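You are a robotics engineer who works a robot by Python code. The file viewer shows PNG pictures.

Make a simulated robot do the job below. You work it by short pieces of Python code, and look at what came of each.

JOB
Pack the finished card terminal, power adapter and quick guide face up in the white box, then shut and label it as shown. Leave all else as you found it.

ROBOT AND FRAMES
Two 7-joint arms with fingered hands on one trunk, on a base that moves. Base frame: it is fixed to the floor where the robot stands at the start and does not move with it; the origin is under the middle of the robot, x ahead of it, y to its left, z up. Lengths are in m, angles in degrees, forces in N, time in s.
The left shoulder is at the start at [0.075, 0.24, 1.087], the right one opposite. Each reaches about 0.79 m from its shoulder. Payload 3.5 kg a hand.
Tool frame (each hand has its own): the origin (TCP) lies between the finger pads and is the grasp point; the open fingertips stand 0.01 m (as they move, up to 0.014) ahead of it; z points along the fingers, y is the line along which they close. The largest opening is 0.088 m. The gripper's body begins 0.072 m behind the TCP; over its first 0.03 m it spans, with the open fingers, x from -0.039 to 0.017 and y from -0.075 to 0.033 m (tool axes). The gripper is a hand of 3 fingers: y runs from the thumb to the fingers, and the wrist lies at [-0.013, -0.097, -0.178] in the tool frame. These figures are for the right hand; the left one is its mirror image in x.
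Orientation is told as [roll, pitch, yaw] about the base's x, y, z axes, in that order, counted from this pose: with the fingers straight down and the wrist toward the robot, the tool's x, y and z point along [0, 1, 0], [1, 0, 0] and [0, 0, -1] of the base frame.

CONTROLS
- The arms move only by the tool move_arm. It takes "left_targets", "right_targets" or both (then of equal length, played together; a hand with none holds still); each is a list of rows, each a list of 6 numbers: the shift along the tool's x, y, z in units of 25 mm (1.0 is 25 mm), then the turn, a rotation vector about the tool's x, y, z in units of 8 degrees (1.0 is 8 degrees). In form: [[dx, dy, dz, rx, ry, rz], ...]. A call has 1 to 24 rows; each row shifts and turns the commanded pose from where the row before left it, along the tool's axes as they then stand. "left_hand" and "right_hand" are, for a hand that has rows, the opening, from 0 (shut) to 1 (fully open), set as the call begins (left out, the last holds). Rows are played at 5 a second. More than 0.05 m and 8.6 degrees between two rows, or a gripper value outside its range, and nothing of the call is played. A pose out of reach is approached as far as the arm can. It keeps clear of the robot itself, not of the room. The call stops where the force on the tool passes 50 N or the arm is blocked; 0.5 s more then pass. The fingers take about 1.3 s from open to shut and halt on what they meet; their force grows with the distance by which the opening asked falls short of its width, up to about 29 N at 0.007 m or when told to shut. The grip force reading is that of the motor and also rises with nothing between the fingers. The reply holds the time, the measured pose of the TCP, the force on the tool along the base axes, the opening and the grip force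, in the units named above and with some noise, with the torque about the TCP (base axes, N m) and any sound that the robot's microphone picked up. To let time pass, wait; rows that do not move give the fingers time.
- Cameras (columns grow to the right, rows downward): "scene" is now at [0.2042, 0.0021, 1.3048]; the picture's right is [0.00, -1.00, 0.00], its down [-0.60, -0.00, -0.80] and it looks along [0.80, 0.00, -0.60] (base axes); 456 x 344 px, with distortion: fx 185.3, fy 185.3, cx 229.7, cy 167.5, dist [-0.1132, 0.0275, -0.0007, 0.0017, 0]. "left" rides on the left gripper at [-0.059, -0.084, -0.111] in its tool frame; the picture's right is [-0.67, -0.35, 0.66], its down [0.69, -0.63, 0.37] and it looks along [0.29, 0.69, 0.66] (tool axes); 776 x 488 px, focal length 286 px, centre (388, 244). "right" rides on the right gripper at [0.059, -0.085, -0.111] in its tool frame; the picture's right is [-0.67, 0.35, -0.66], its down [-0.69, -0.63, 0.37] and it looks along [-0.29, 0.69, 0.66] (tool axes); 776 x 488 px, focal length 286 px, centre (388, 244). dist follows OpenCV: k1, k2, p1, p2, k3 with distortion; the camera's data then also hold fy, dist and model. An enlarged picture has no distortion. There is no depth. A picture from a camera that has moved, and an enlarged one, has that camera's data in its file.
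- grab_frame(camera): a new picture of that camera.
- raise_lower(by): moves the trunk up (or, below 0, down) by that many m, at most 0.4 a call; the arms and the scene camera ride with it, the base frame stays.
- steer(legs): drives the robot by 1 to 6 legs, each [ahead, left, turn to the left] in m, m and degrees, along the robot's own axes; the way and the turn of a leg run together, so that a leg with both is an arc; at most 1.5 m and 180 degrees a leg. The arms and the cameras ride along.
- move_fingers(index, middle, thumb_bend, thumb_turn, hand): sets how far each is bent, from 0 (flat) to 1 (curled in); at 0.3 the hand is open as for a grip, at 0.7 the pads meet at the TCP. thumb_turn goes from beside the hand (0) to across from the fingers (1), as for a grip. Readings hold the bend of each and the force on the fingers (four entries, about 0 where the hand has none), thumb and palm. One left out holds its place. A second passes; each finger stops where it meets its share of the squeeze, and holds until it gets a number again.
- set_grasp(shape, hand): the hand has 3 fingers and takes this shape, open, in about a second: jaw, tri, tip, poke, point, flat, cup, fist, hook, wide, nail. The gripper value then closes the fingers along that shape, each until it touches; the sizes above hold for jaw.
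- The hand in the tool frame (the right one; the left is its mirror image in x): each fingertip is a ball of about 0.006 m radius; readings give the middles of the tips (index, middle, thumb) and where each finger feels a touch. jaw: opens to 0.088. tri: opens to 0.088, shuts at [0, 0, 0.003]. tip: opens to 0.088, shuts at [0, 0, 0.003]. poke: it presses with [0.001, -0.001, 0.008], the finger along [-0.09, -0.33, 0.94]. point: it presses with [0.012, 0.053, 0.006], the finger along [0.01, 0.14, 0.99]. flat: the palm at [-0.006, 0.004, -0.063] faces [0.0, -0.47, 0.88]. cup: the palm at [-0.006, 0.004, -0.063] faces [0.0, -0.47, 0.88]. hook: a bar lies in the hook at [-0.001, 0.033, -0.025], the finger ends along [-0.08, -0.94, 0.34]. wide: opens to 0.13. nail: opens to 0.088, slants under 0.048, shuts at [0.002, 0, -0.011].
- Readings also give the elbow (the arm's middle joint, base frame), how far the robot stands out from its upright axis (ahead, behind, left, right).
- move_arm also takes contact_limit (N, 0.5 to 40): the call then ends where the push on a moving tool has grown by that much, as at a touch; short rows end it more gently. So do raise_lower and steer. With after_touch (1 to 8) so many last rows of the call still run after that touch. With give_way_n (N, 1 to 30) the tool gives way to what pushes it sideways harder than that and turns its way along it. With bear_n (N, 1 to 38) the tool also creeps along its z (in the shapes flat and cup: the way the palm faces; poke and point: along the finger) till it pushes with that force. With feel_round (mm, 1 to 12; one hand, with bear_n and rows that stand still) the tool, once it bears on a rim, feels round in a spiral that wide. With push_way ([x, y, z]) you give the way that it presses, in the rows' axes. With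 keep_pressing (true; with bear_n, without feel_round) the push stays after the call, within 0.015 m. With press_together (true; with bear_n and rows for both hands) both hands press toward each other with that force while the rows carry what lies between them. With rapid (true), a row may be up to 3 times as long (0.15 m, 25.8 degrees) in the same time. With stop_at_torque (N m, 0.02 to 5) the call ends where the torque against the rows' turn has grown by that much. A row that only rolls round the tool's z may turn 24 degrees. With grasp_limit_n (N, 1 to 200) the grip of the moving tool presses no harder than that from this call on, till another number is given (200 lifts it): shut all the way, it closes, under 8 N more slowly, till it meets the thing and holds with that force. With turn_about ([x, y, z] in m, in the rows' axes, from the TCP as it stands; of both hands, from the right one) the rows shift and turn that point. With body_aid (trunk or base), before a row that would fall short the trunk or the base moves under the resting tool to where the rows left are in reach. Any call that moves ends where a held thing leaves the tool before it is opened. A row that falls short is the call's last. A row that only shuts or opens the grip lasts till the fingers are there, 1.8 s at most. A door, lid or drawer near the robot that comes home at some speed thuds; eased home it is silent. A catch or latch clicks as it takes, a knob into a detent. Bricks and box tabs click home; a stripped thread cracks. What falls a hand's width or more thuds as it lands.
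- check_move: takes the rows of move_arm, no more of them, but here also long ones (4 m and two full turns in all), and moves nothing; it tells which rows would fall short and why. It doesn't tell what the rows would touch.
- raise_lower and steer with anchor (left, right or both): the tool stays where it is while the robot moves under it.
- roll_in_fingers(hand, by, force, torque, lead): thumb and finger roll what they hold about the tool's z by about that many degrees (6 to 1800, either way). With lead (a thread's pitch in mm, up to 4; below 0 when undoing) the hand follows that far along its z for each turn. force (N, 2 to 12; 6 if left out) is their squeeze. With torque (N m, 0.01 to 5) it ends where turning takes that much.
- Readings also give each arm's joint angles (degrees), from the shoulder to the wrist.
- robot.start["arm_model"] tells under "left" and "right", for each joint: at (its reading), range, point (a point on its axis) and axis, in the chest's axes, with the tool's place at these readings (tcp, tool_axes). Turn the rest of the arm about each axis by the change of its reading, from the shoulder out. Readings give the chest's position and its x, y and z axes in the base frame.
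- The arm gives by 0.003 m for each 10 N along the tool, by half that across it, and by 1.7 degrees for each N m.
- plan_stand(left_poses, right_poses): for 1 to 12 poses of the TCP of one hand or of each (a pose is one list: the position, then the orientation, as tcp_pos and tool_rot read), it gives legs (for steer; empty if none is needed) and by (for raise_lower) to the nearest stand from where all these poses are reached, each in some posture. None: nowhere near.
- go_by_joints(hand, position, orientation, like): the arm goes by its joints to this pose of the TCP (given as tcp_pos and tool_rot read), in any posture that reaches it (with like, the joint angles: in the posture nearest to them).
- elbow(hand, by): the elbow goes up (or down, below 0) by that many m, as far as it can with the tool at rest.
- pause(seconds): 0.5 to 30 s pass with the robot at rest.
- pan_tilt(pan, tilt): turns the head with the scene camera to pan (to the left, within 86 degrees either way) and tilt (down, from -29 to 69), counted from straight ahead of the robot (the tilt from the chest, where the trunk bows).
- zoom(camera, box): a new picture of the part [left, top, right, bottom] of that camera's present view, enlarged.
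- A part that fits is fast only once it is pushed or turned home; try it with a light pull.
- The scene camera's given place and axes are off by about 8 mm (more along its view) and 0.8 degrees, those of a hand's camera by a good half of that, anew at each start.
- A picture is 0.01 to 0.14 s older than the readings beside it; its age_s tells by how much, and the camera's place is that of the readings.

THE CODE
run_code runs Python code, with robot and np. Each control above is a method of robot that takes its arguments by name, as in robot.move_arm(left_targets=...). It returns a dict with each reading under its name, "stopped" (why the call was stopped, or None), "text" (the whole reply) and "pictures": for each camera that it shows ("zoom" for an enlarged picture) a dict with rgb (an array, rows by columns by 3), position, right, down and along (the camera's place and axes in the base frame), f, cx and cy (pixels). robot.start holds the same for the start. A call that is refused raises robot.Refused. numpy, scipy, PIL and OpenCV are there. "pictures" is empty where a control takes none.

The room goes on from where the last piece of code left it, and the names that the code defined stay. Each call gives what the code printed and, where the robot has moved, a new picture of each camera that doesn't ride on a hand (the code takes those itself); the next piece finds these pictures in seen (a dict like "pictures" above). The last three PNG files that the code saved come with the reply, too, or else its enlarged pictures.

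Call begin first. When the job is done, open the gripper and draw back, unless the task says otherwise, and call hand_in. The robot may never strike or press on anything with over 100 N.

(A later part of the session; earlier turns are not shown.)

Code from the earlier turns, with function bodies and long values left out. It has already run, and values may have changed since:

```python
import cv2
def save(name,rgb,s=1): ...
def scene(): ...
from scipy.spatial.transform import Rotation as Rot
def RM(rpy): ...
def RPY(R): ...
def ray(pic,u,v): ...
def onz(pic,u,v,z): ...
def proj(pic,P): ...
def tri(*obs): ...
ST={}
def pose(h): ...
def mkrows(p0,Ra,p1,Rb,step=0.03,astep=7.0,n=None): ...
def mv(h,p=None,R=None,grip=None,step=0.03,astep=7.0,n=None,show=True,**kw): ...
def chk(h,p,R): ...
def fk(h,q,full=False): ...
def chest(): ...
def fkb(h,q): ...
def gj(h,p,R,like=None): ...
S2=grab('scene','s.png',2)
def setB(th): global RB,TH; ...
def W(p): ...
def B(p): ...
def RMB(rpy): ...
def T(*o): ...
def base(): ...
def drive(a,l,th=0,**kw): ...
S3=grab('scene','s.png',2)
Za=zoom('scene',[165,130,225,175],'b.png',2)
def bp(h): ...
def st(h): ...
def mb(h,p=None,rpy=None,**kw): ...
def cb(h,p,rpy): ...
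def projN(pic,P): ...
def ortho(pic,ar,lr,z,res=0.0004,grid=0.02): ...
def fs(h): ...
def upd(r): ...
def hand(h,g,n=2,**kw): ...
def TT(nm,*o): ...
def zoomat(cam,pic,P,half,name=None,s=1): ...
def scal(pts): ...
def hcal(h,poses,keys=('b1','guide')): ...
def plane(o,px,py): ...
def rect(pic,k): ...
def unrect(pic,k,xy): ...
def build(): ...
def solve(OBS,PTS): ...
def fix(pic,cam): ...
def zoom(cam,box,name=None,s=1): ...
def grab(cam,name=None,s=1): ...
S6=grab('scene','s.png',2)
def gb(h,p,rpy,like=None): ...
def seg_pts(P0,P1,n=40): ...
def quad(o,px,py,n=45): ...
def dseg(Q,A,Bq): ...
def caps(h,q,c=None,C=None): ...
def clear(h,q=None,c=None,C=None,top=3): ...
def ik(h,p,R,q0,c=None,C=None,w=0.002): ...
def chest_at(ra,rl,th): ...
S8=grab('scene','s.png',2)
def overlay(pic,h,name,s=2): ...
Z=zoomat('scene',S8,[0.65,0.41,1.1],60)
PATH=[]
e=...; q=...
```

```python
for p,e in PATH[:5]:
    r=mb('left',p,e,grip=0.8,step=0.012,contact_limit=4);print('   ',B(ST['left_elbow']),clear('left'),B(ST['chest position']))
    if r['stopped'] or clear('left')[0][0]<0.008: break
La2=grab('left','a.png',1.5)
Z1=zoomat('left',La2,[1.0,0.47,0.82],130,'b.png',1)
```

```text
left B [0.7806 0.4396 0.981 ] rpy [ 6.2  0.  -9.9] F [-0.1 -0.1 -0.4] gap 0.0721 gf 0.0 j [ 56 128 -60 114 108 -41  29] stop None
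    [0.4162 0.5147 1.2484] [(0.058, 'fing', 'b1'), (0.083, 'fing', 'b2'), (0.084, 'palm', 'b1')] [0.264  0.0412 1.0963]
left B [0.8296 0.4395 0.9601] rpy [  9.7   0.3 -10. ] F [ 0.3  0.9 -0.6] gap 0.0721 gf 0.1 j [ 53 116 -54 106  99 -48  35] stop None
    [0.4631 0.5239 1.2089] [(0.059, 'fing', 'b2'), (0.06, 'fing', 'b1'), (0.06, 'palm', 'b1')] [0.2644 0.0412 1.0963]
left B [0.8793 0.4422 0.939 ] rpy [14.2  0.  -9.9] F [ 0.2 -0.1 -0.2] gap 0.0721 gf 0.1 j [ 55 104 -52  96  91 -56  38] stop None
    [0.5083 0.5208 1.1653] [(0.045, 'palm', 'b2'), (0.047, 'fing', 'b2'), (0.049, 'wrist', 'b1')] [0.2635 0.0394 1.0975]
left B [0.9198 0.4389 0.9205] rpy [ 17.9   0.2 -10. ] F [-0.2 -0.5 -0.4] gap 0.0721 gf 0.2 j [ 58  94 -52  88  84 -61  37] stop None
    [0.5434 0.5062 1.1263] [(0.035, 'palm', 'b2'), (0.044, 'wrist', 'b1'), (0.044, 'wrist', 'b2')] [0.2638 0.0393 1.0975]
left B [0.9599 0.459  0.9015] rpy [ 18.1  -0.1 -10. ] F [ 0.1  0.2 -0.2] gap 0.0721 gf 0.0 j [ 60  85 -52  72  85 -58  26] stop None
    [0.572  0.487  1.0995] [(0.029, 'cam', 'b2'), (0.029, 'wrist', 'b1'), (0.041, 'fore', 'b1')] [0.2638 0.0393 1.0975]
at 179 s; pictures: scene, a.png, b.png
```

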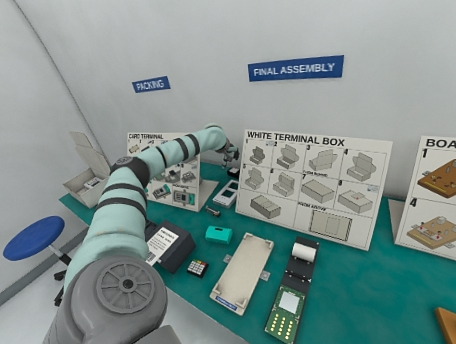

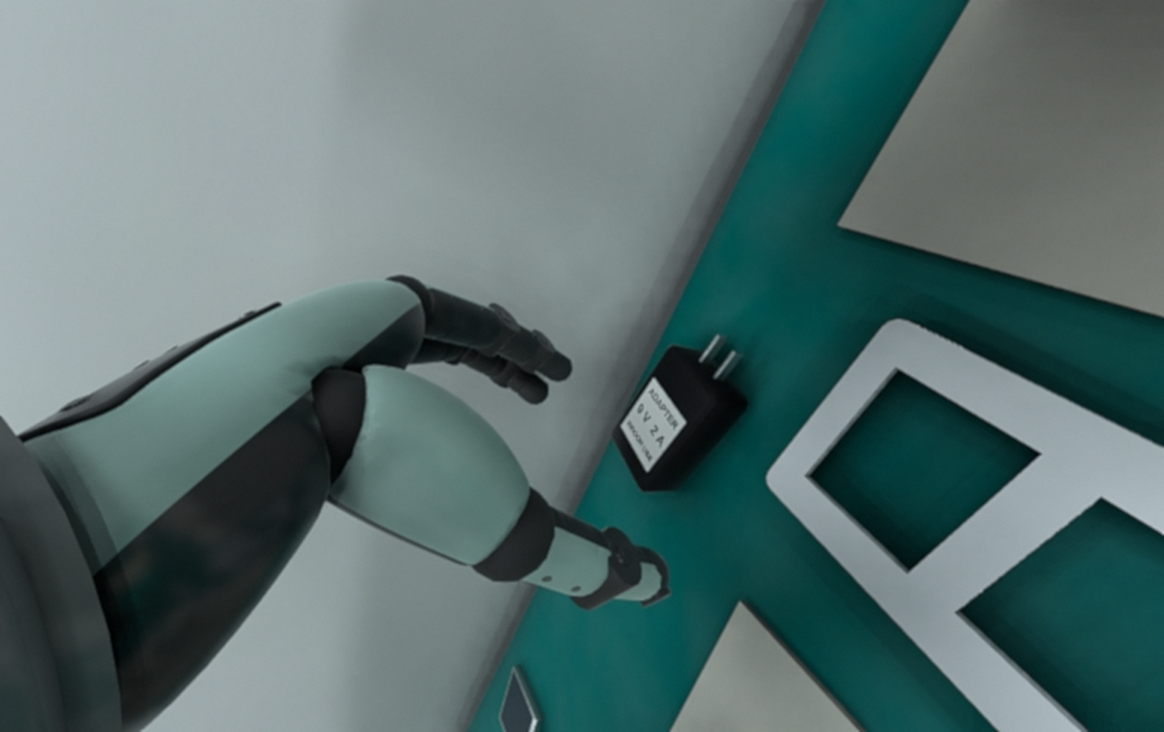

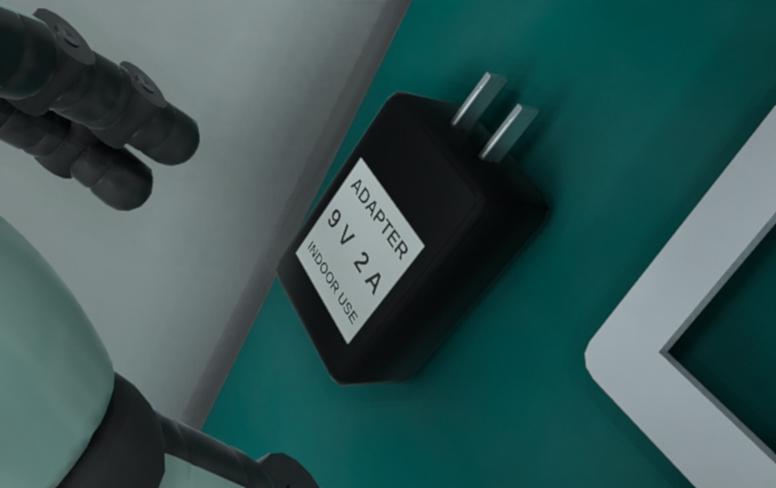

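```python
c4=[TT('lab',(Za,2,*x),(Z1,1,*y)) for x,y in [((475,173),(361,158)),((447,231),(425,246)),((347,222),(348,343)),((374,165),(296,254))]]
print(np.mean(c4,0));d=c4[3]+c4[2]-c4[0]-c4[1];print(np.degrees(np.arctan2(-d[0],d[1])))
im=ortho(Z1,(0.95,1.06),(0.40,0.53),np.mean(c4,0)[2],res=0.0002,grid=0.01);save('c.png',(255*(im/255)**0.6).astype('u1'))
q=np.array(ST['left_joint angles'])
for ro in(14,16,18,20):
    q1,e=ik('left',[1.001,0.469,0.814],RMB([ro,0,-10]),q);print(ro,q1.round(),round(e,4),clear('left',q1,top=4))
```

```text
lab [1.0108 0.4516 0.8318] [0.0, 0.0]
lab [0.9836 0.4589 0.8276] [0.0001, 0.0001]
lab [0.992  0.4954 0.8257] [0.0, 0.0]
lab [1.0231 0.49   0.8264] [0.0005, 0.0005]
[1.0024 0.474  0.8279]
-15.425887555915642
14 [ 62.  66. -49.  40.  90. -49.   2.] 0.0 [(0.002, 'fing', 'wall'), (0.009, 'fore', 'b1'), (0.019, 'cam', 'b2'), (0.023, 'palm', 'wall')]
16 [ 62.  67. -51.  42.  87. -48.   5.] 0.0 [(0.002, 'fing', 'wall'), (0.014, 'fore', 'b1'), (0.017, 'cam', 'b2'), (0.024, 'palm', 'wall')]
18 [ 62.  67. -53.  44.  83. -47.   8.] 0.0 [(0.002, 'fing', 'wall'), (0.014, 'cam', 'b2'), (0.018, 'fore', 'b1'), (0.024, 'palm', 'wall')]
20 [ 62.  68. -54.  46.  80. -47.  11.] 0.0 [(0.002, 'fing', 'wall'), (0.012, 'cam', 'b2'), (0.023, 'fore', 'b1'), (0.024, 'palm', 'wall')]
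at 179 s; pictures: c.png
```

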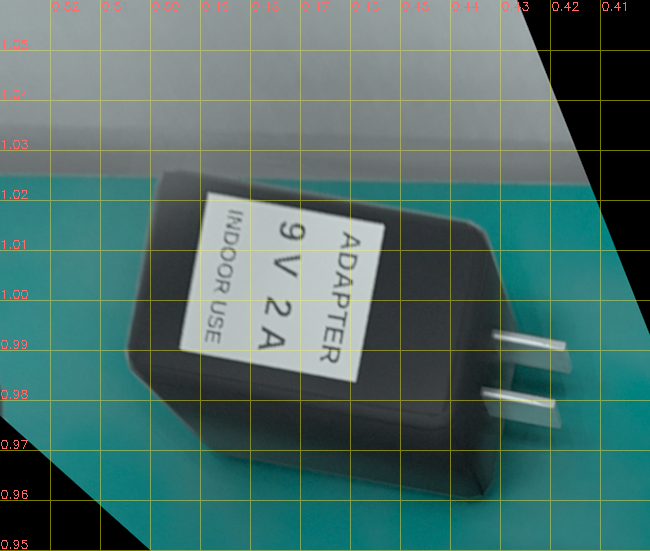

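```python
for p in ([0.998,0.467,0.87],[1.001,0.469,0.84],[1.001,0.469,0.816]):
    r=mb('left',p,[17,0,-10],grip=0.7,step=0.006,contact_limit=3);print('   ',B(ST['left_elbow']),clear('left'))
    if r['stopped']: break
fs('left')
La3=grab('left','a.png',1.5)
```

```text
left B [0.9996 0.468  0.8703] rpy [ 16.9  -0.4 -10.2] F [ 0.2 -0.9  0.1] gap 0.0635 gf 0.1 j [ 63  74 -51  53  86 -55  12] stop None
    [0.6024 0.4542 1.0691] [(0.007, 'fing', 'wall'), (0.013, 'cam', 'b2'), (0.017, 'fore', 'b1')]
left B [1.0008 0.4683 0.8384] rpy [ 17.3   0.2 -10.2] F [ 0.1 -0.6 -0.2] gap 0.0635 gf 0.1 j [ 62  71 -51  50  84 -52  11] stop None
    [0.6127 0.446  1.0539] [(0.005, 'fing', 'wall'), (0.009, 'cam', 'b2'), (0.017, 'fore', 'b1')]
left B [1.0011 0.4683 0.8167] rpy [16.9 -0.1 -9.7] F [-1.2 -0.7 -0.8] gap 0.0635 gf 0.0 j [ 60  69 -51  48  83 -49  10] stop None
    [0.6098 0.4411 1.0444] [(0.006, 'fing', 'wall'), (0.012, 'cam', 'b2'), (0.015, 'fore', 'b1')]
 touch None ff [0.0, 0.0, 0.1, 0.1, 0.0, 0.1] tips [[-0.0044, 0.0368, 0.0044], [0.0093, 0.037, 0.0028], [-0.0004, -0.0367, 0.0039]] bend [0.42, 0.42, 0.41, 0.99] tq [0.02, 0.0, 0.01]
at 185 s; pictures: scene, a.png
```

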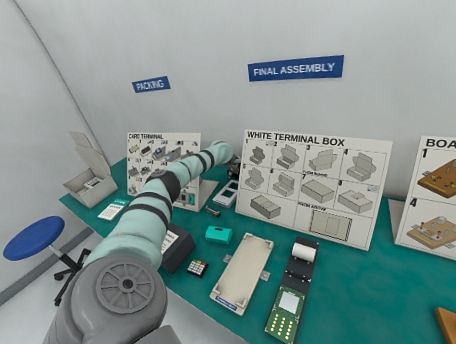

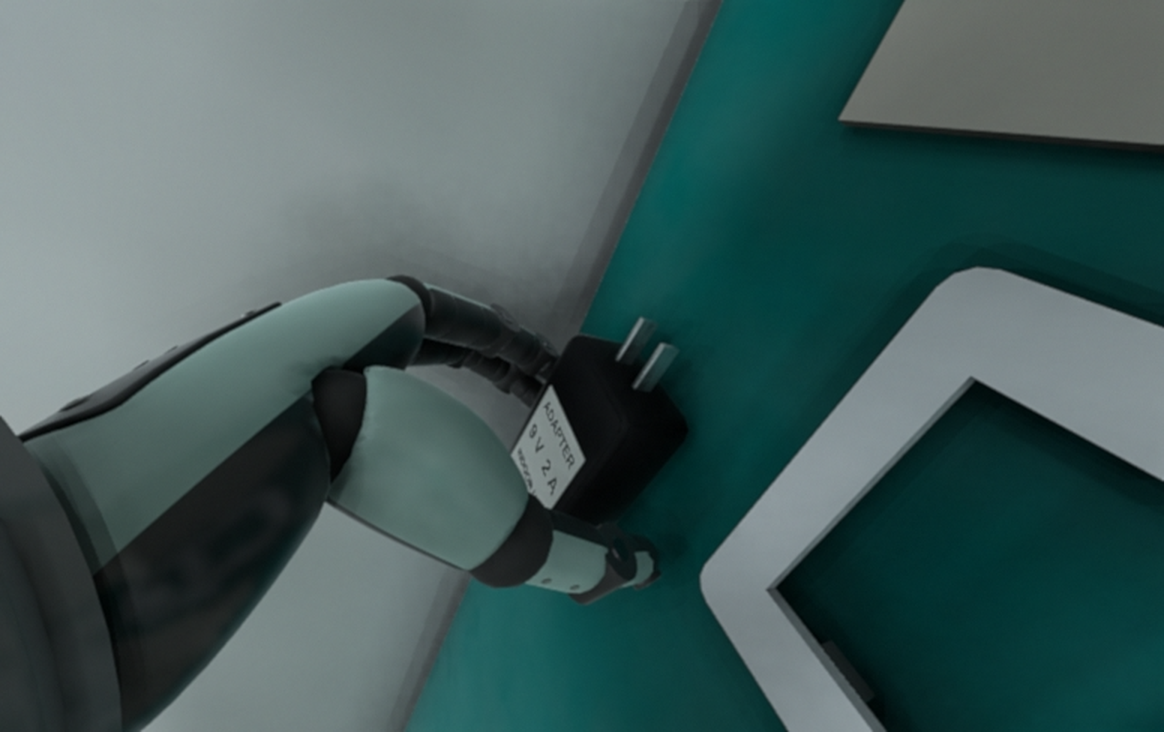

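```python
r=hand('left',0.0,n=5,grasp_limit_n=15)
mb('left',[1.0,0.468,0.85],[17,0,-10],step=0.005,contact_limit=5);fs('left');print(clear('left'))
La3=grab('left','a.png',1.5)
```

```text
left B [0.9998 0.4692 0.8174] rpy [16.9 -0.1 -9.7] F [-0.2  0.3  0.2] gap 0.0384 gf 14.9 j [ 60  69 -51  48  84 -49  10] stop None
 touch [[-0.0055, 0.0205, 0.0024], [0.0088, 0.0221, 0.0034], [0.0, -0.0226, 0.0021]] ff [10.9, 3.2, 0.1, 0.1, 13.5, 0.0] tips [[-0.0052, 0.0242, 0.0029], [0.0084, 0.0264, 0.0028], [0.0001, -0.0256, 0.0032]] bend [0.53, 0.52, 0.53, 1.0] tq [-0.05, 0.02, 0.02]
left B [1.0012 0.4686 0.8493] rpy [ 17.   -0.1 -10.2] F [-0.3 -1.  -1.3] gap 0.0383 gf 14.8 j [ 62  72 -50  50  85 -53  11] stop None
 touch [[-0.0052, 0.0207, 0.0026], [0.0095, 0.022, 0.0031], [0.0009, -0.023, 0.0034]] ff [10.8, 3.1, 0.0, 0.0, 13.8, 0.0] tips [[-0.0052, 0.0242, 0.0029], [0.0084, 0.0264, 0.0028], [0.0002, -0.0268, 0.0034]] bend [0.53, 0.52, 0.53, 1.0] tq [-0.03, 0.03, -0.04]
[(0.005, 'fing', 'wall'), (0.01, 'cam', 'b2'), (0.016, 'fore', 'b1')]
at 189 s; pictures: scene, a.png
```

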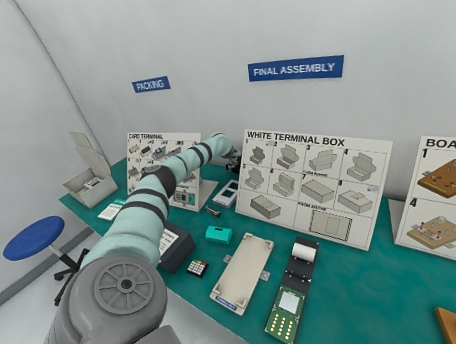

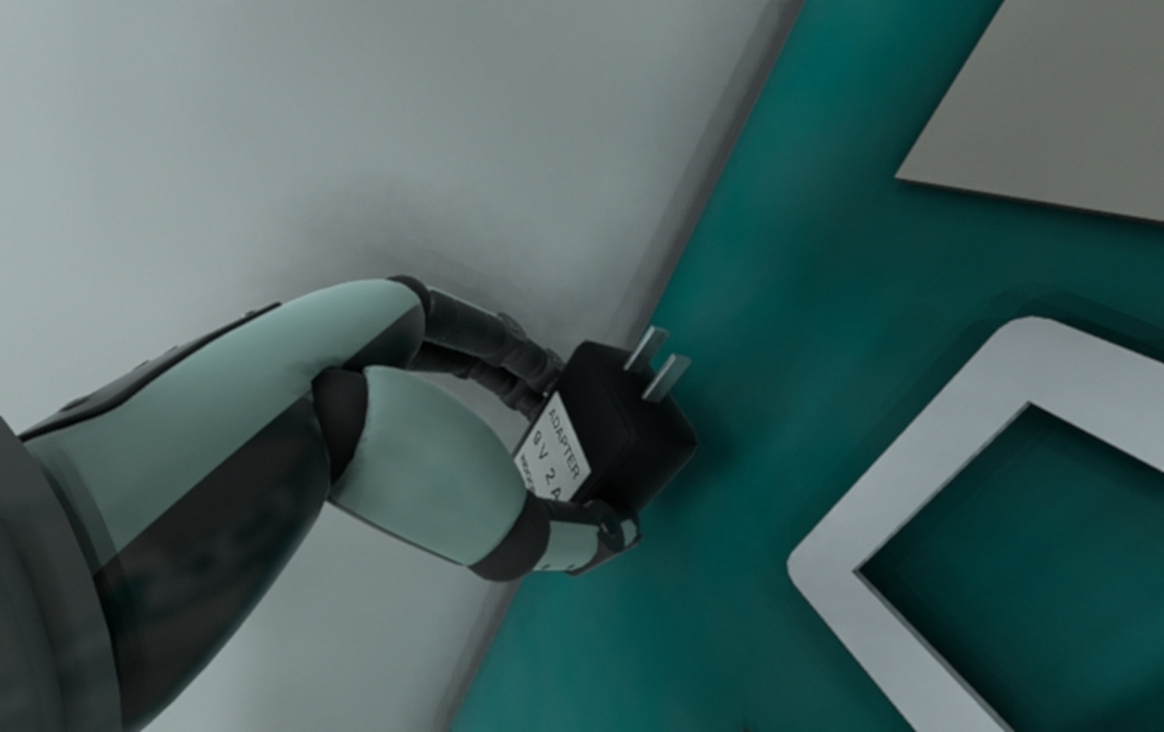

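```python
for p,e in [([0.99,0.466,0.885],[17,0,-10])]+PATH[4::-1]+[([0.72,0.42,1.01],[12,0,-10])]:
    r=mb('left',p,e,step=0.012,contact_limit=4);print('   ',B(ST['left_elbow']),clear('left'))
    if r['stopped'] or clear('left')[0][0]<0.003: break
fs('left')
if not r['stopped']: drive(0.13,0.06,-15)
```

```text
left B [0.9903 0.4641 0.8859] rpy [ 17.   -0.1 -10.2] F [ 1.2  0.2 -1.3] gap 0.0376 gf 15.1 j [ 63  77 -52  58  87 -57  16] stop None
    [0.5962 0.4618 1.083 ] [(0.015, 'cam', 'b2'), (0.016, 'fing', 'wall'), (0.022, 'fore', 'b1')]
left B [0.9594 0.4613 0.899 ] rpy [17.5  0.3 -9.5] F [ 0.4 -0.5 -1.5] gap 0.0374 gf 15.3 j [ 60  85 -52  71  86 -59  26] stop None
    [0.5704 0.4856 1.1017] [(0.027, 'wrist', 'b1'), (0.029, 'cam', 'b2'), (0.038, 'fore', 'b1')]
left B [0.9185 0.4403 0.9195] rpy [ 18.2   0.3 -10. ] F [-0.  -0.4 -1.1] gap 0.0374 gf 15.0 j [ 58  93 -51  87  84 -61  37] stop None
    [0.5448 0.5035 1.1268] [(0.037, 'palm', 'b2'), (0.042, 'wrist', 'b1'), (0.045, 'wrist', 'b2')]
left B [0.8809 0.4394 0.9391] rpy [ 14.2  -0.5 -10.1] F [-0.7 -0.3 -1.3] gap 0.0374 gf 14.9 j [ 54 103 -50  97  90 -56  38] stop None
    [0.5085 0.5208 1.1645] [(0.043, 'palm', 'b2'), (0.045, 'fing', 'b2'), (0.05, 'wrist', 'b1')]
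left B [0.8304 0.4387 0.9622] rpy [ 10.1   0.  -10.1] F [ 0.3  0.  -1.5] gap 0.0374 gf 14.7 j [ 51 116 -52 106  99 -48  36] stop None
    [0.4603 0.5199 1.2105] [(0.057, 'fing', 'b2'), (0.062, 'fing', 'b1'), (0.063, 'palm', 'b1')]
left B [0.7794 0.4422 0.9799] rpy [  5.9   0.1 -10.1] F [ 0.3  0.3 -1.1] gap 0.0374 gf 15.3 j [ 54 128 -59 114 110 -40  27] stop None
    [0.4112 0.5137 1.245 ] [(0.058, 'fing', 'b1'), (0.083, 'fing', 'b2'), (0.084, 'palm', 'b1')]
left B [0.7208 0.4187 1.0089] rpy [ 11.9   0.3 -10. ] F [ 0.5  0.6 -0.2] gap 0.0374 gf 15.2 j [ 56 141 -56 130 104 -42  38] stop None
    [0.3593 0.4917 1.2822] [(0.111, 'fing', 'b1'), (0.126, 'fing', 'b2'), (0.142, 'fing', 'printer')]
 touch [[-0.0053, 0.0209, 0.0035], [0.0086, 0.0214, 0.0027], [-0.0001, -0.0233, 0.0033]] ff [10.7, 3.1, 0.0, 0.0, 13.8, 0.0] tips [[-0.0052, 0.0242, 0.0029], [0.0084, 0.0264, 0.0028], [0.0002, -0.0274, 0.0028]] bend [0.53, 0.53, 0.53, 1.0] tq [-0.02, 0.02, -0.04]
base (array([0.1305, 0.0582]), -15.1) None
at 208 s; pictures: scene
```

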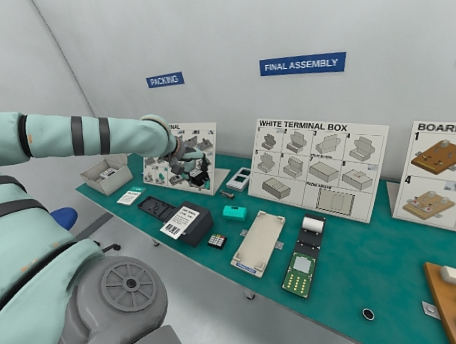

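```python
upd(robot.raise_lower(by=0.08))
drive(0.13,0.1,0)
drive(0.13,0.97,0)
st('left');st('right')
mb('left',[0.56,1.3,1.03],[17,0,-5],step=0.02)
mb('left',[0.585,1.2,0.93],[17,0,-5],step=0.02);fs('left')
upd(robot.pan_tilt(pan=15,tilt=45))
La3=grab('left','a.png',1.5)
p,_=bp('left')
im=ortho(La3,(0.53,0.66),(1.12,1.28),p[2]+0.011,res=0.00025,grid=0.01);save('c.png',(255*(im/255)**0.6).astype('u1'))
S=grab('scene');Z=zoomat('scene',S,[0.6,1.18,0.9],55,'b.png',2)
```

```text
base (array([0.1274, 0.0937]), 0.0) None
base (array([0.1178, 0.9755]), 0.3000000000000007) None
left B [0.4969 1.4607 1.0903] rpy [12.1  0.3  5.3] F [-0.4  0.4 -1.2] gap 0.0374 gf 15.1 j [ 32 138 -41 125 102 -37  41] stop None
right B [0.5094 0.6859 1.0995] rpy [ 0.1 -0.1 94.9] F [ 0.8 -0.1 -0.5] gap 0.0823 gf 0.1 j [  47   86  -21  108  161 -104  -23] stop None
left B [0.5604 1.3012 1.0274] rpy [16.8  0.1 -4.9] F [ 1.2 -0.1 -1.1] gap 0.0376 gf 14.8 j [  43   83  -28  133   86 -104   79] stop None
left B [0.5846 1.2004 0.9303] rpy [17.   0.  -4.7] F [ 0.5  0.8 -1.1] gap 0.0376 gf 15.0 j [  48   57  -48  126   69 -117   94] stop None
 touch [[-0.0056, 0.0219, 0.0035], [0.0093, 0.0219, 0.0023], [-0.0006, -0.0229, 0.0024]] ff [10.3, 3.5, 0.0, 0.0, 13.6, 0.1] tips [[-0.0052, 0.0242, 0.0029], [0.0089, 0.0257, 0.0015], [0.0001, -0.0257, 0.0031]] bend [0.53, 0.53, 0.53, 1.0] tq [-0.02, 0.0, 0.0]
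at 222 s; pictures: scene, a.png, c.png, b.png
```

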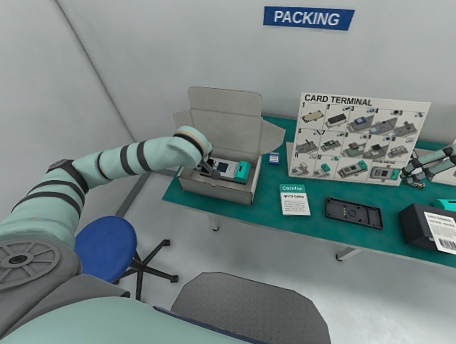

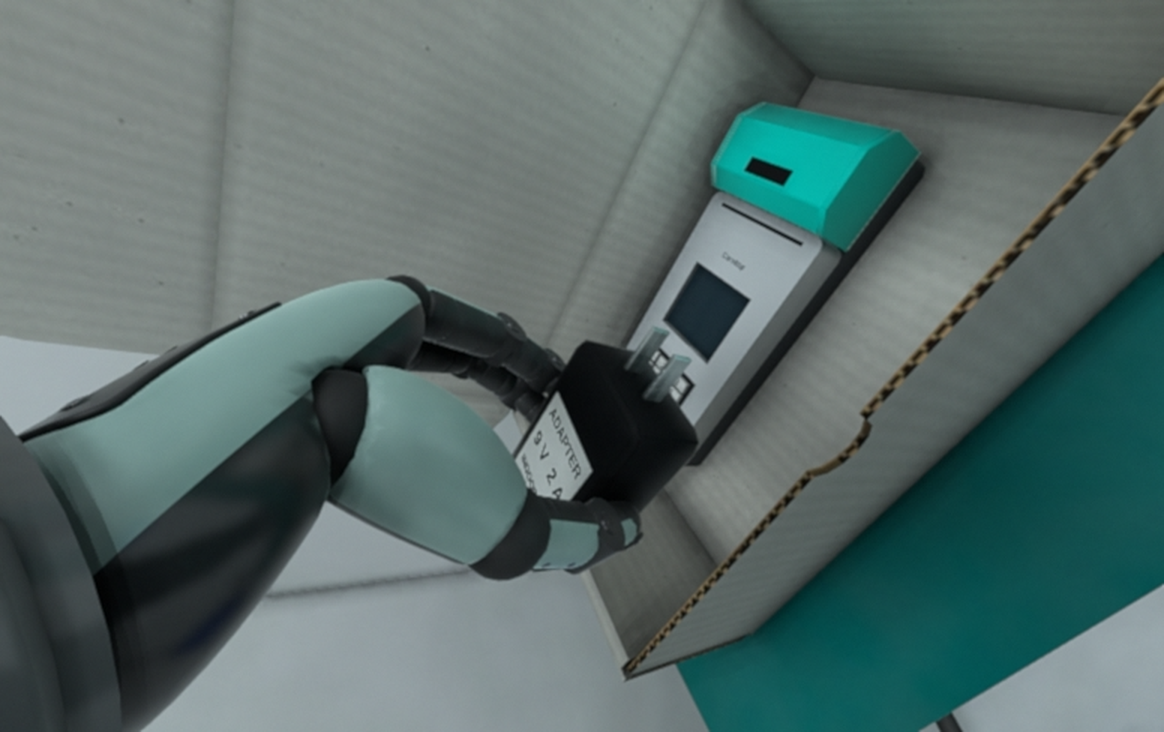

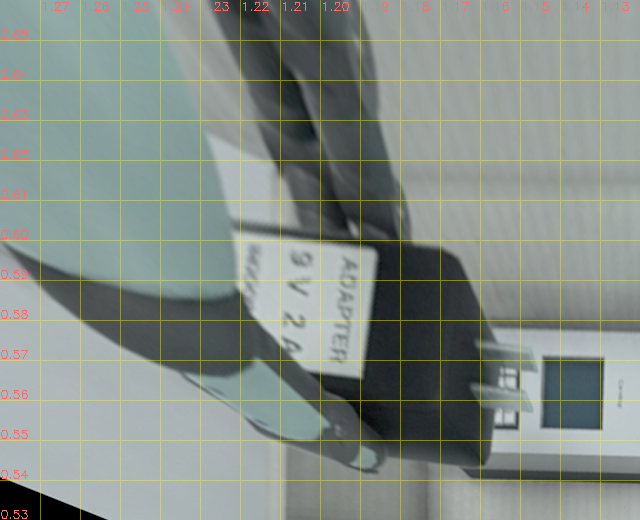

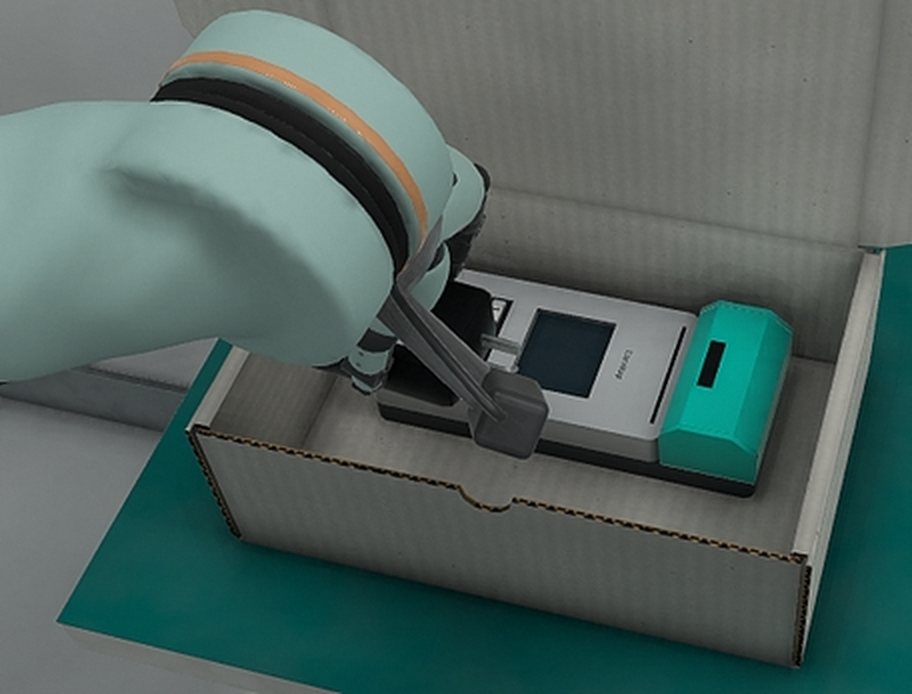

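```python
mb('left',[0.588,1.177,0.89],[16,4,0.5],step=0.01)
r=mb('left',[0.588,1.177,0.85],[16,4,0.5],step=0.004,contact_limit=2.5);fs('left')
if not r['stopped']:
    r=mb('left',[0.588,1.177,0.818],[16,4,0.5],step=0.002,contact_limit=2.5);fs('left')
La3=grab('left','a.png',1.5)
S=grab('scene');Z=zoomat('scene',S,[0.6,1.18,0.87],45,'b.png',2)
```

```text
left B [0.5882 1.1776 0.8902] rpy [16.2  4.   0.1] F [ 0.2 -0.2 -0.6] gap 0.0376 gf 15.2 j [  49   49  -52  118   68 -120  100] stop None
left B [0.5872 1.1771 0.8498] rpy [16.2  4.   0.7] F [-0.1 -0.1 -0.8] gap 0.0375 gf 15.1 j [  46   47  -54  115   60 -114   97] stop None
 touch [[-0.0047, 0.0211, 0.0033], [0.0098, 0.0226, 0.0012], [-0.0001, -0.0227, 0.0036]] ff [10.3, 3.4, 0.1, 0.0, 13.5, 0.1] tips [[-0.0052, 0.0242, 0.0029], [0.0089, 0.0257, 0.0015], [0.0001, -0.0257, 0.0031]] bend [0.53, 0.53, 0.53, 1.0] tq [0.02, 0.01, 0.04]
left B [0.5876 1.1764 0.838 ] rpy [16.2  4.   0.7] F [-0.2 -0.  -0.4] gap 0.0368 gf 15.0 j [  45   46  -55  114   58 -112   96] stop stopped in row 8 (left hand): the force on the tool changed by as much as was asked; the commanded pose now lies on the row's line, as far along as the tool got
 touch [[-0.0052, 0.0215, 0.004], [0.0076, 0.0223, 0.0014], [0.0001, -0.0231, 0.0034]] ff [10.6, 3.8, 0.0, 0.0, 14.1, 0.1] tips [[-0.0056, 0.0241, 0.0039], [0.0078, 0.0245, 0.0023], [0.0001, -0.0257, 0.0031]] bend [0.53, 0.53, 0.55, 1.0] tq [0.0, -0.01, 0.01]
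at 228 s; pictures: scene, a.png, b.png
```

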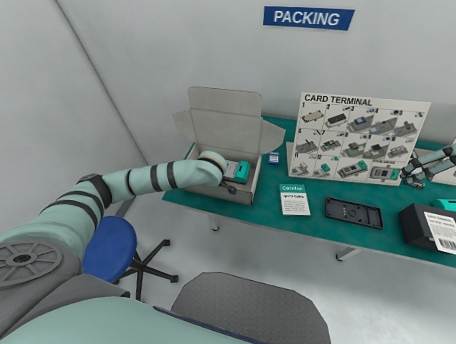

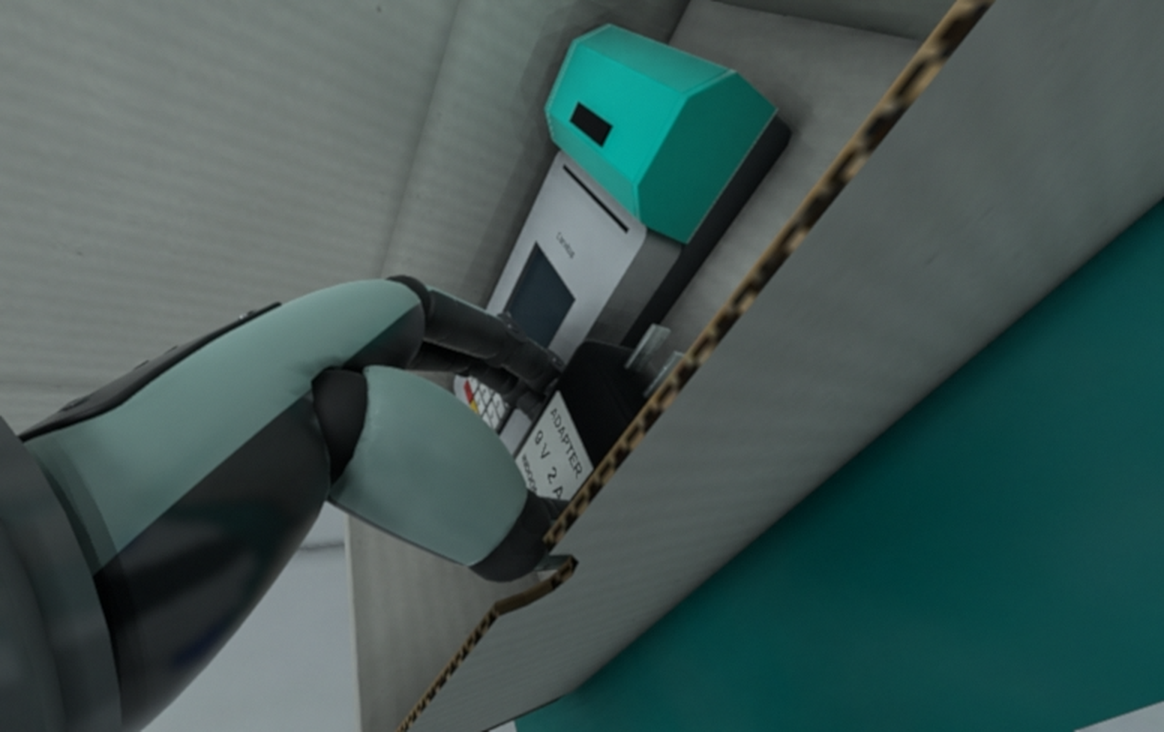

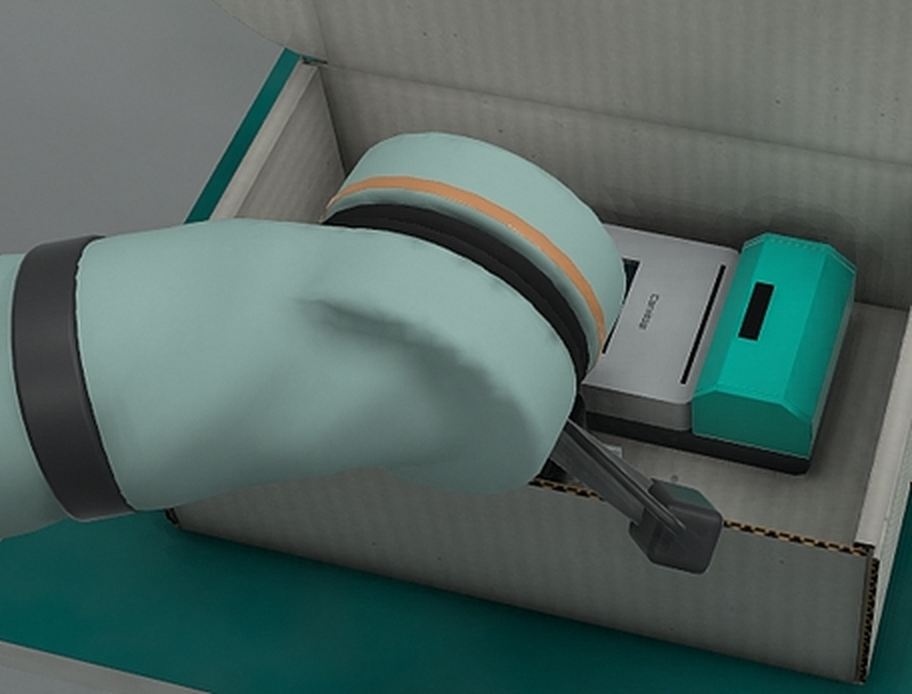

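```python
for z in (0.833,0.828,0.823):
    r=mb('left',[0.587,1.177,z],[16,4,0.5],step=0.002,contact_limit=4);fs('left')
    if r['stopped']: break
La3=grab('left','a.png',1.5)
```

```text
left B [0.5883 1.1774 0.8365] rpy [16.2  4.   0.7] F [-0.3 -0.3 -0.4] gap 0.0369 gf 15.0 j [  45   46  -55  114   58 -112   96] stop stopped in row 3 (left hand): the force on the tool changed by as much as was asked; the commanded pose now lies on the row's line, as far along as the tool got
 touch [[-0.0059, 0.0212, 0.0039], [0.0075, 0.0238, 0.0025], [0.0002, -0.0233, 0.0015]] ff [10.5, 5.3, 0.0, 0.0, 14.6, 0.0] tips [[-0.0056, 0.0241, 0.0039], [0.0078, 0.0245, 0.0023], [-0.0003, -0.0263, 0.0025]] bend [0.53, 0.53, 0.55, 1.0] tq [0.01, -0.03, -0.02]
at 229 s; pictures: scene, a.png
```

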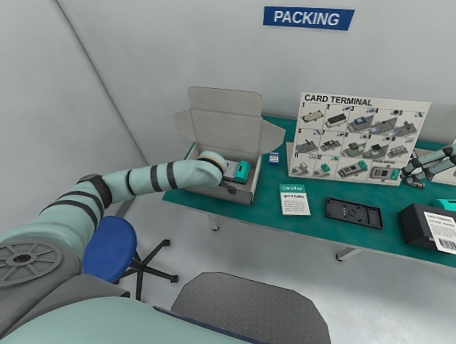

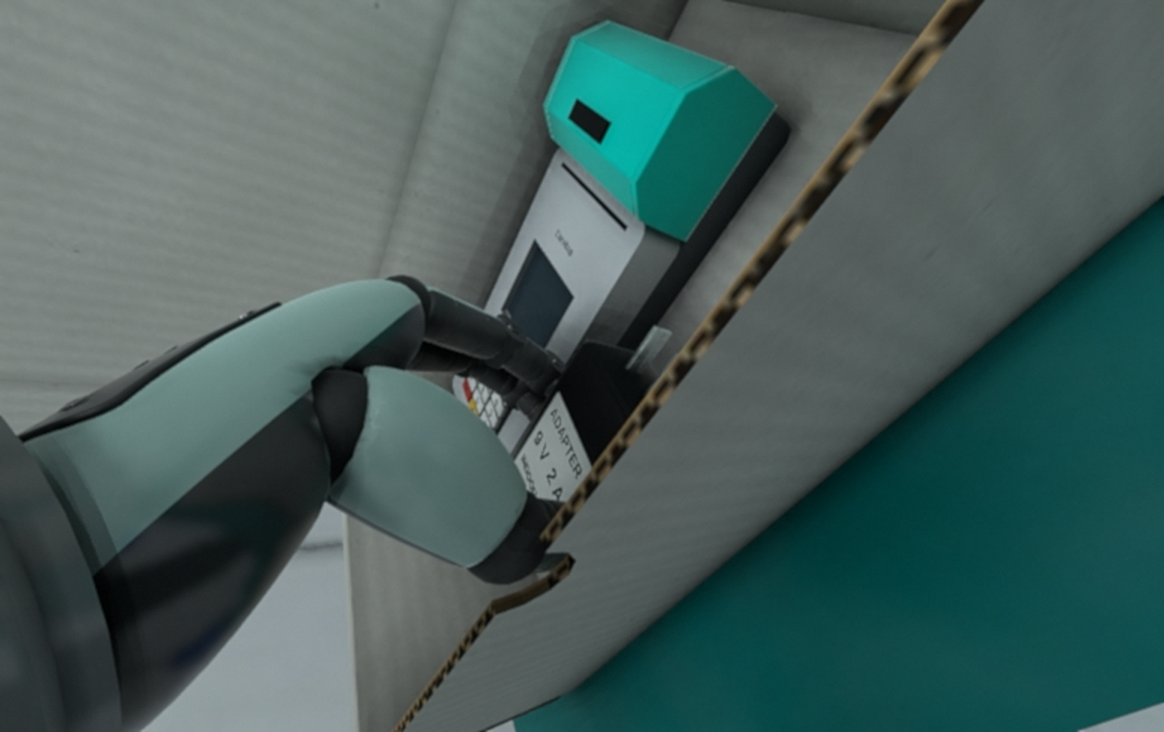

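```python
r=mb('left',[0.583,1.177,0.838],[16,4,0.5],step=0.002,contact_limit=4);fs('left')
for z in (0.831,0.826,0.822):
    r=mb('left',[0.583,1.177,z],[16,4,0.5],step=0.002,contact_limit=4);fs('left')
    if r['stopped']: break
La3=grab('left','a.png',1.5)
```

```text
left B [0.5835 1.1763 0.8379] rpy [15.8  3.9  0.1] F [ 1.   0.4 -1.1] gap 0.0367 gf 15.1 j [  44   47  -55  115   58 -112   96] stop None
 touch [[-0.0048, 0.0212, 0.004], [0.008, 0.0211, 0.0018], [0.0006, -0.0231, 0.0016]] ff [10.9, 3.8, 0.0, 0.0, 15.5, 0.0] tips [[-0.0056, 0.0241, 0.0039], [0.0078, 0.0245, 0.0023], [-0.0003, -0.0263, 0.0025]] bend [0.53, 0.53, 0.55, 1.0] tq [0.01, 0.05, 0.03]
left B [0.5821 1.1754 0.8347] rpy [15.9  3.9  0.5] F [ 0.1 -0.   0.2] gap 0.0368 gf 15.2 j [  44   46  -55  114   57 -112   97] stop stopped in row 4 (left hand): the force on the tool changed by as much as was asked; the commanded pose now lies on the row's line, as far along as the tool got
 touch [[-0.0046, 0.0208, 0.0039], [0.0078, 0.0208, 0.0024], [0.0004, -0.0235, 0.0017]] ff [11.0, 4.1, 0.1, 0.0, 14.3, 0.1] tips [[-0.0056, 0.0241, 0.0039], [0.0078, 0.0245, 0.0023], [-0.0003, -0.0263, 0.0025]] bend [0.53, 0.53, 0.55, 1.0] tq [-0.01, -0.03, 0.02]
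at 232 s; pictures: scene, a.png
```

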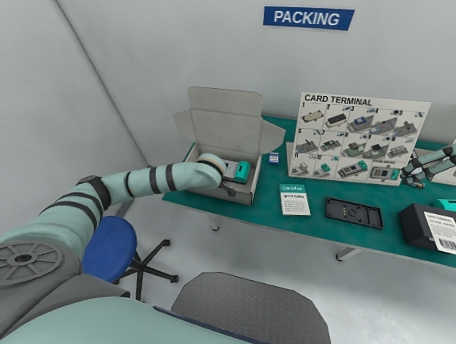

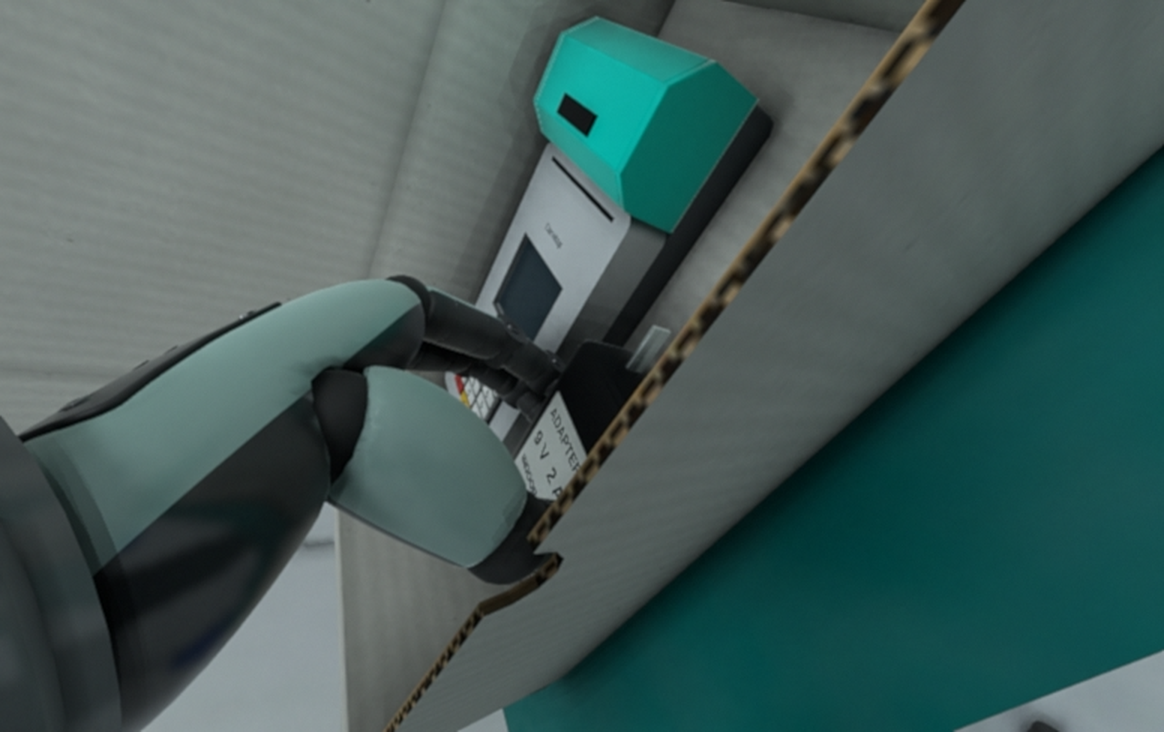

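```python
def ft(h,s=1):
    r=upd(robot.pause(seconds=s));F=B(r[h+'_wrist_force']);Tq=B(r[h+'_torque']);print('F',F.round(2),'T',Tq.round(3),'r',(np.cross(F,Tq)/(F@F)).round(3),bp(h)[0]);return F,Tq
F0,T0=ft('left')
mb('left',[0.583,1.177,0.832],[16,4,0.5],step=0.001)
F1,T1=ft('left');fs('left');dF=F1-F0;dT=T1-T0;print(dF,np.cross(dF,dT)/(dF@dF))
```

```text
F [-0.27 -0.55 -0.3 ] T [ 0.001 -0.032  0.04 ] r [-0.068  0.022  0.02 ] [0.5821 1.1755 0.8348]
left B [0.5838 1.1773 0.8341] rpy [15.9  3.6  0.5] F [-1.9 -0.3  5.7] gap 0.0368 gf 15.4 j [  44   46  -55  114   56 -111   96] stop None
F [ 0.5  -0.77  4.  ] T [ 0.012 -0.17  -0.03 ] r [ 0.042  0.004 -0.005] [0.5834 1.1776 0.8342]
 touch [[-0.0036, 0.0211, 0.003], [0.0073, 0.0382, -0.0018], [0.0, -0.0232, 0.0023]] ff [10.4, 8.8, 0.0, 0.0, 14.3, 0.0] tips [[-0.0056, 0.0241, 0.0039], [0.0078, 0.0245, 0.0023], [-0.0003, -0.0263, 0.0025]] bend [0.53, 0.53, 0.55, 1.0] tq [0.06, -0.16, -0.03]
[ 0.7671 -0.2272  4.3   ] [ 0.032   0.0053 -0.0054]
at 235 s; pictures: scene
```

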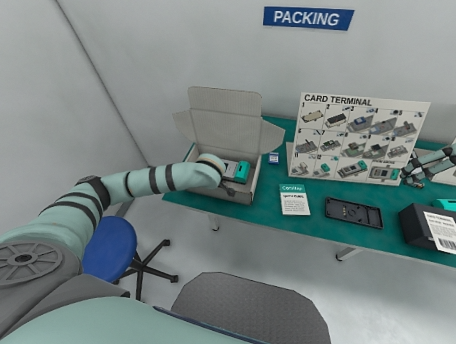

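```python
mb('left',[0.584,1.16,0.8455],[16,2,0.5],step=0.004)
r=mb('left',[0.609,1.16,0.8455],[16,2,0.5],step=0.002,contact_limit=4.5);fs('left')
mb('left',[0.584,1.175,0.8455],[16,2,0.5],step=0.004)
r=mb('left',[0.584,1.175,0.82],[16,2,0.5],step=0.002,contact_limit=3);fs('left')
La3=grab('left','a.png',1.5)
```

```text
left B [0.5844 1.16   0.8435] rpy [16.   2.4  0.5] F [ 0.2  0.3 -0.5] gap 0.0368 gf 15.1 j [  45   44  -55  115   57 -116   99] stop None
left B [0.6056 1.1598 0.8458] rpy [15.8  2.2  0.7] F [-1.   0.7  0.1] gap 0.0365 gf 15.0 j [  47   43  -55  111   57 -113   96] stop stopped in row 13 (left hand): the force on the tool changed by as much as was asked; the commanded pose now lies on the row's line, as far along as the tool got
 touch [[-0.0048, 0.0208, 0.0044], [0.0106, 0.0204, 0.0025], [-0.0001, -0.0241, 0.0031]] ff [13.3, 2.2, 0.1, 0.0, 13.6, 0.0] tips [[-0.0051, 0.023, 0.0042], [0.0091, 0.0246, 0.0034], [-0.0001, -0.028, 0.0029]] bend [0.54, 0.53, 0.52, 1.0] tq [0.03, -0.03, -0.02]
left B [0.5827 1.1746 0.8435] rpy [16.   1.8  0.1] F [ 0.3 -0.9 -1.5] gap 0.0366 gf 15.8 j [  43   47  -54  116   56 -113   97] stop None
left B [0.5847 1.1752 0.8213] rpy [16.1  2.   0.7] F [ 0.2  0.2 -0.7] gap 0.0366 gf 15.4 j [  42   46  -56  113   51 -109   96] stop stopped in row 12 (left hand): the force on the tool changed by as much as was asked; the commanded pose now lies on the row's line, as far along as the tool got
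 touch [[-0.0051, 0.0216, 0.0043], [0.0105, 0.021, 0.0032], [-0.0001, -0.0235, 0.0028]] ff [10.3, 3.4, 0.0, 0.1, 13.5, 0.0] tips [[-0.0051, 0.0238, 0.0036], [0.0091, 0.0246, 0.0034], [0.0004, -0.0268, 0.0027]] bend [0.54, 0.53, 0.52, 1.0] tq [0.03, 0.01, 0.01]
at 245 s; pictures: scene, a.png
```

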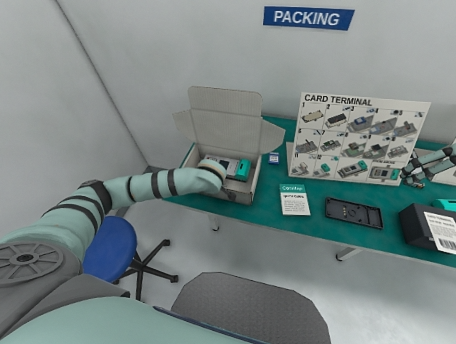

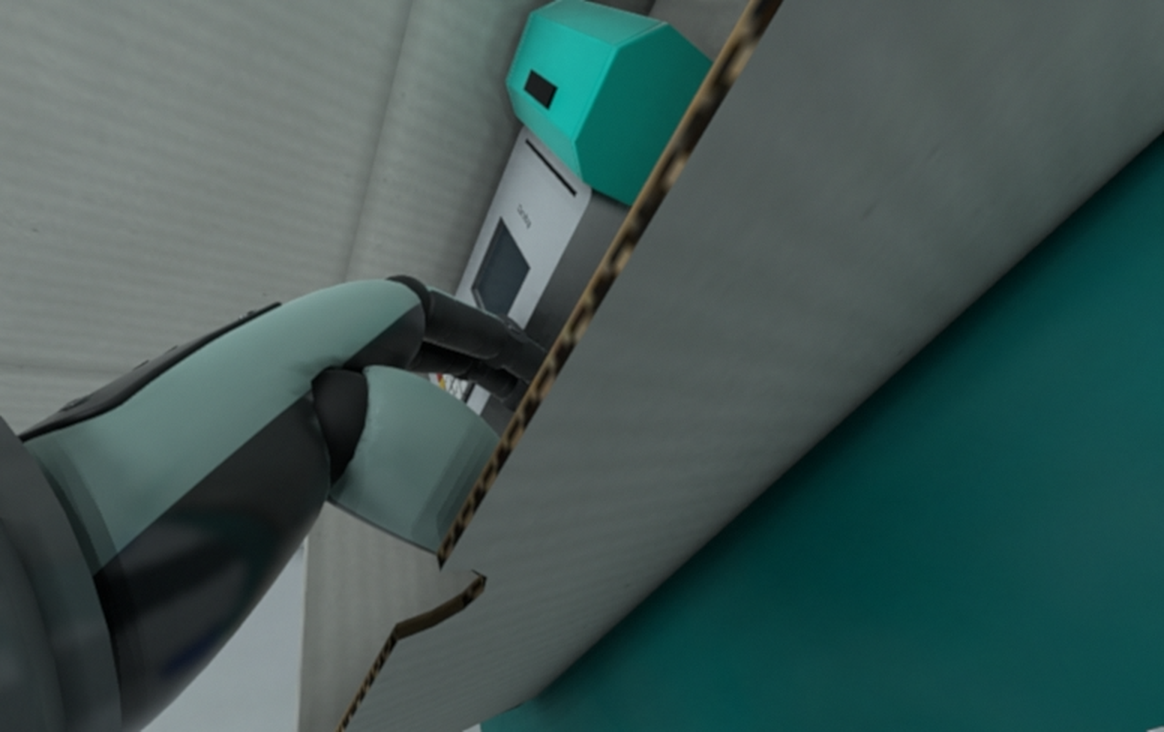

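```python
r=hand('left',0.53,n=4)
r=mb('left',[0.585,1.175,0.86],[16,2,0.5],step=0.004,contact_limit=3);fs('left')
if not r['stopped']:
    mb('left',[0.59,1.18,0.94],[10,0,0],step=0.015)
    La3=grab('left','a.png',1.5)
    save('c.png',ortho(La3,(0.52,0.73),(1.0,1.31),0.832,res=0.0004))
```

```text
left B [0.5847 1.1754 0.8216] rpy [16.1  1.5  0.8] F [-0.  -0.4 -0.5] gap 0.0477 gf 0.0 j [  42   45  -56  113   51 -109   96] stop None
 touch [None, [0.0087, 0.046, -0.013], [0.0003, -0.0421, -0.0139]] ff [0.1, 14.0, 0.1, 0.0, 13.5, 0.0] tips [[-0.0044, 0.0275, 0.0051], [0.0088, 0.0278, 0.0033], [0.0005, -0.0279, 0.003]] bend [0.49, 0.51, 0.45, 1.0] tq [0.1, -0.24, 0.13]
left B [0.5851 1.1748 0.8601] rpy [16.   2.7  0.6] F [-0.   0.5 -0.4] gap 0.0466 gf 0.1 j [  44   46  -52  117   60 -117   98] stop None
 touch None ff [0.1, 0.1, 0.0, 0.0, 0.0, 0.0] tips [[-0.0053, 0.0293, 0.003], [0.0088, 0.0294, 0.0031], [0.0001, -0.03, 0.0028]] bend [0.49, 0.49, 0.49, 1.0] tq [-0.01, -0.01, 0.02]
left B [0.5907 1.1798 0.9385] rpy [10.  -0.3 -0.1] F [ 0.6  0.7 -0.2] gap 0.0466 gf 0.2 j [  48   53  -43  125   72 -119  100] stop None
at 251 s; pictures: scene, a.png, c.png
```

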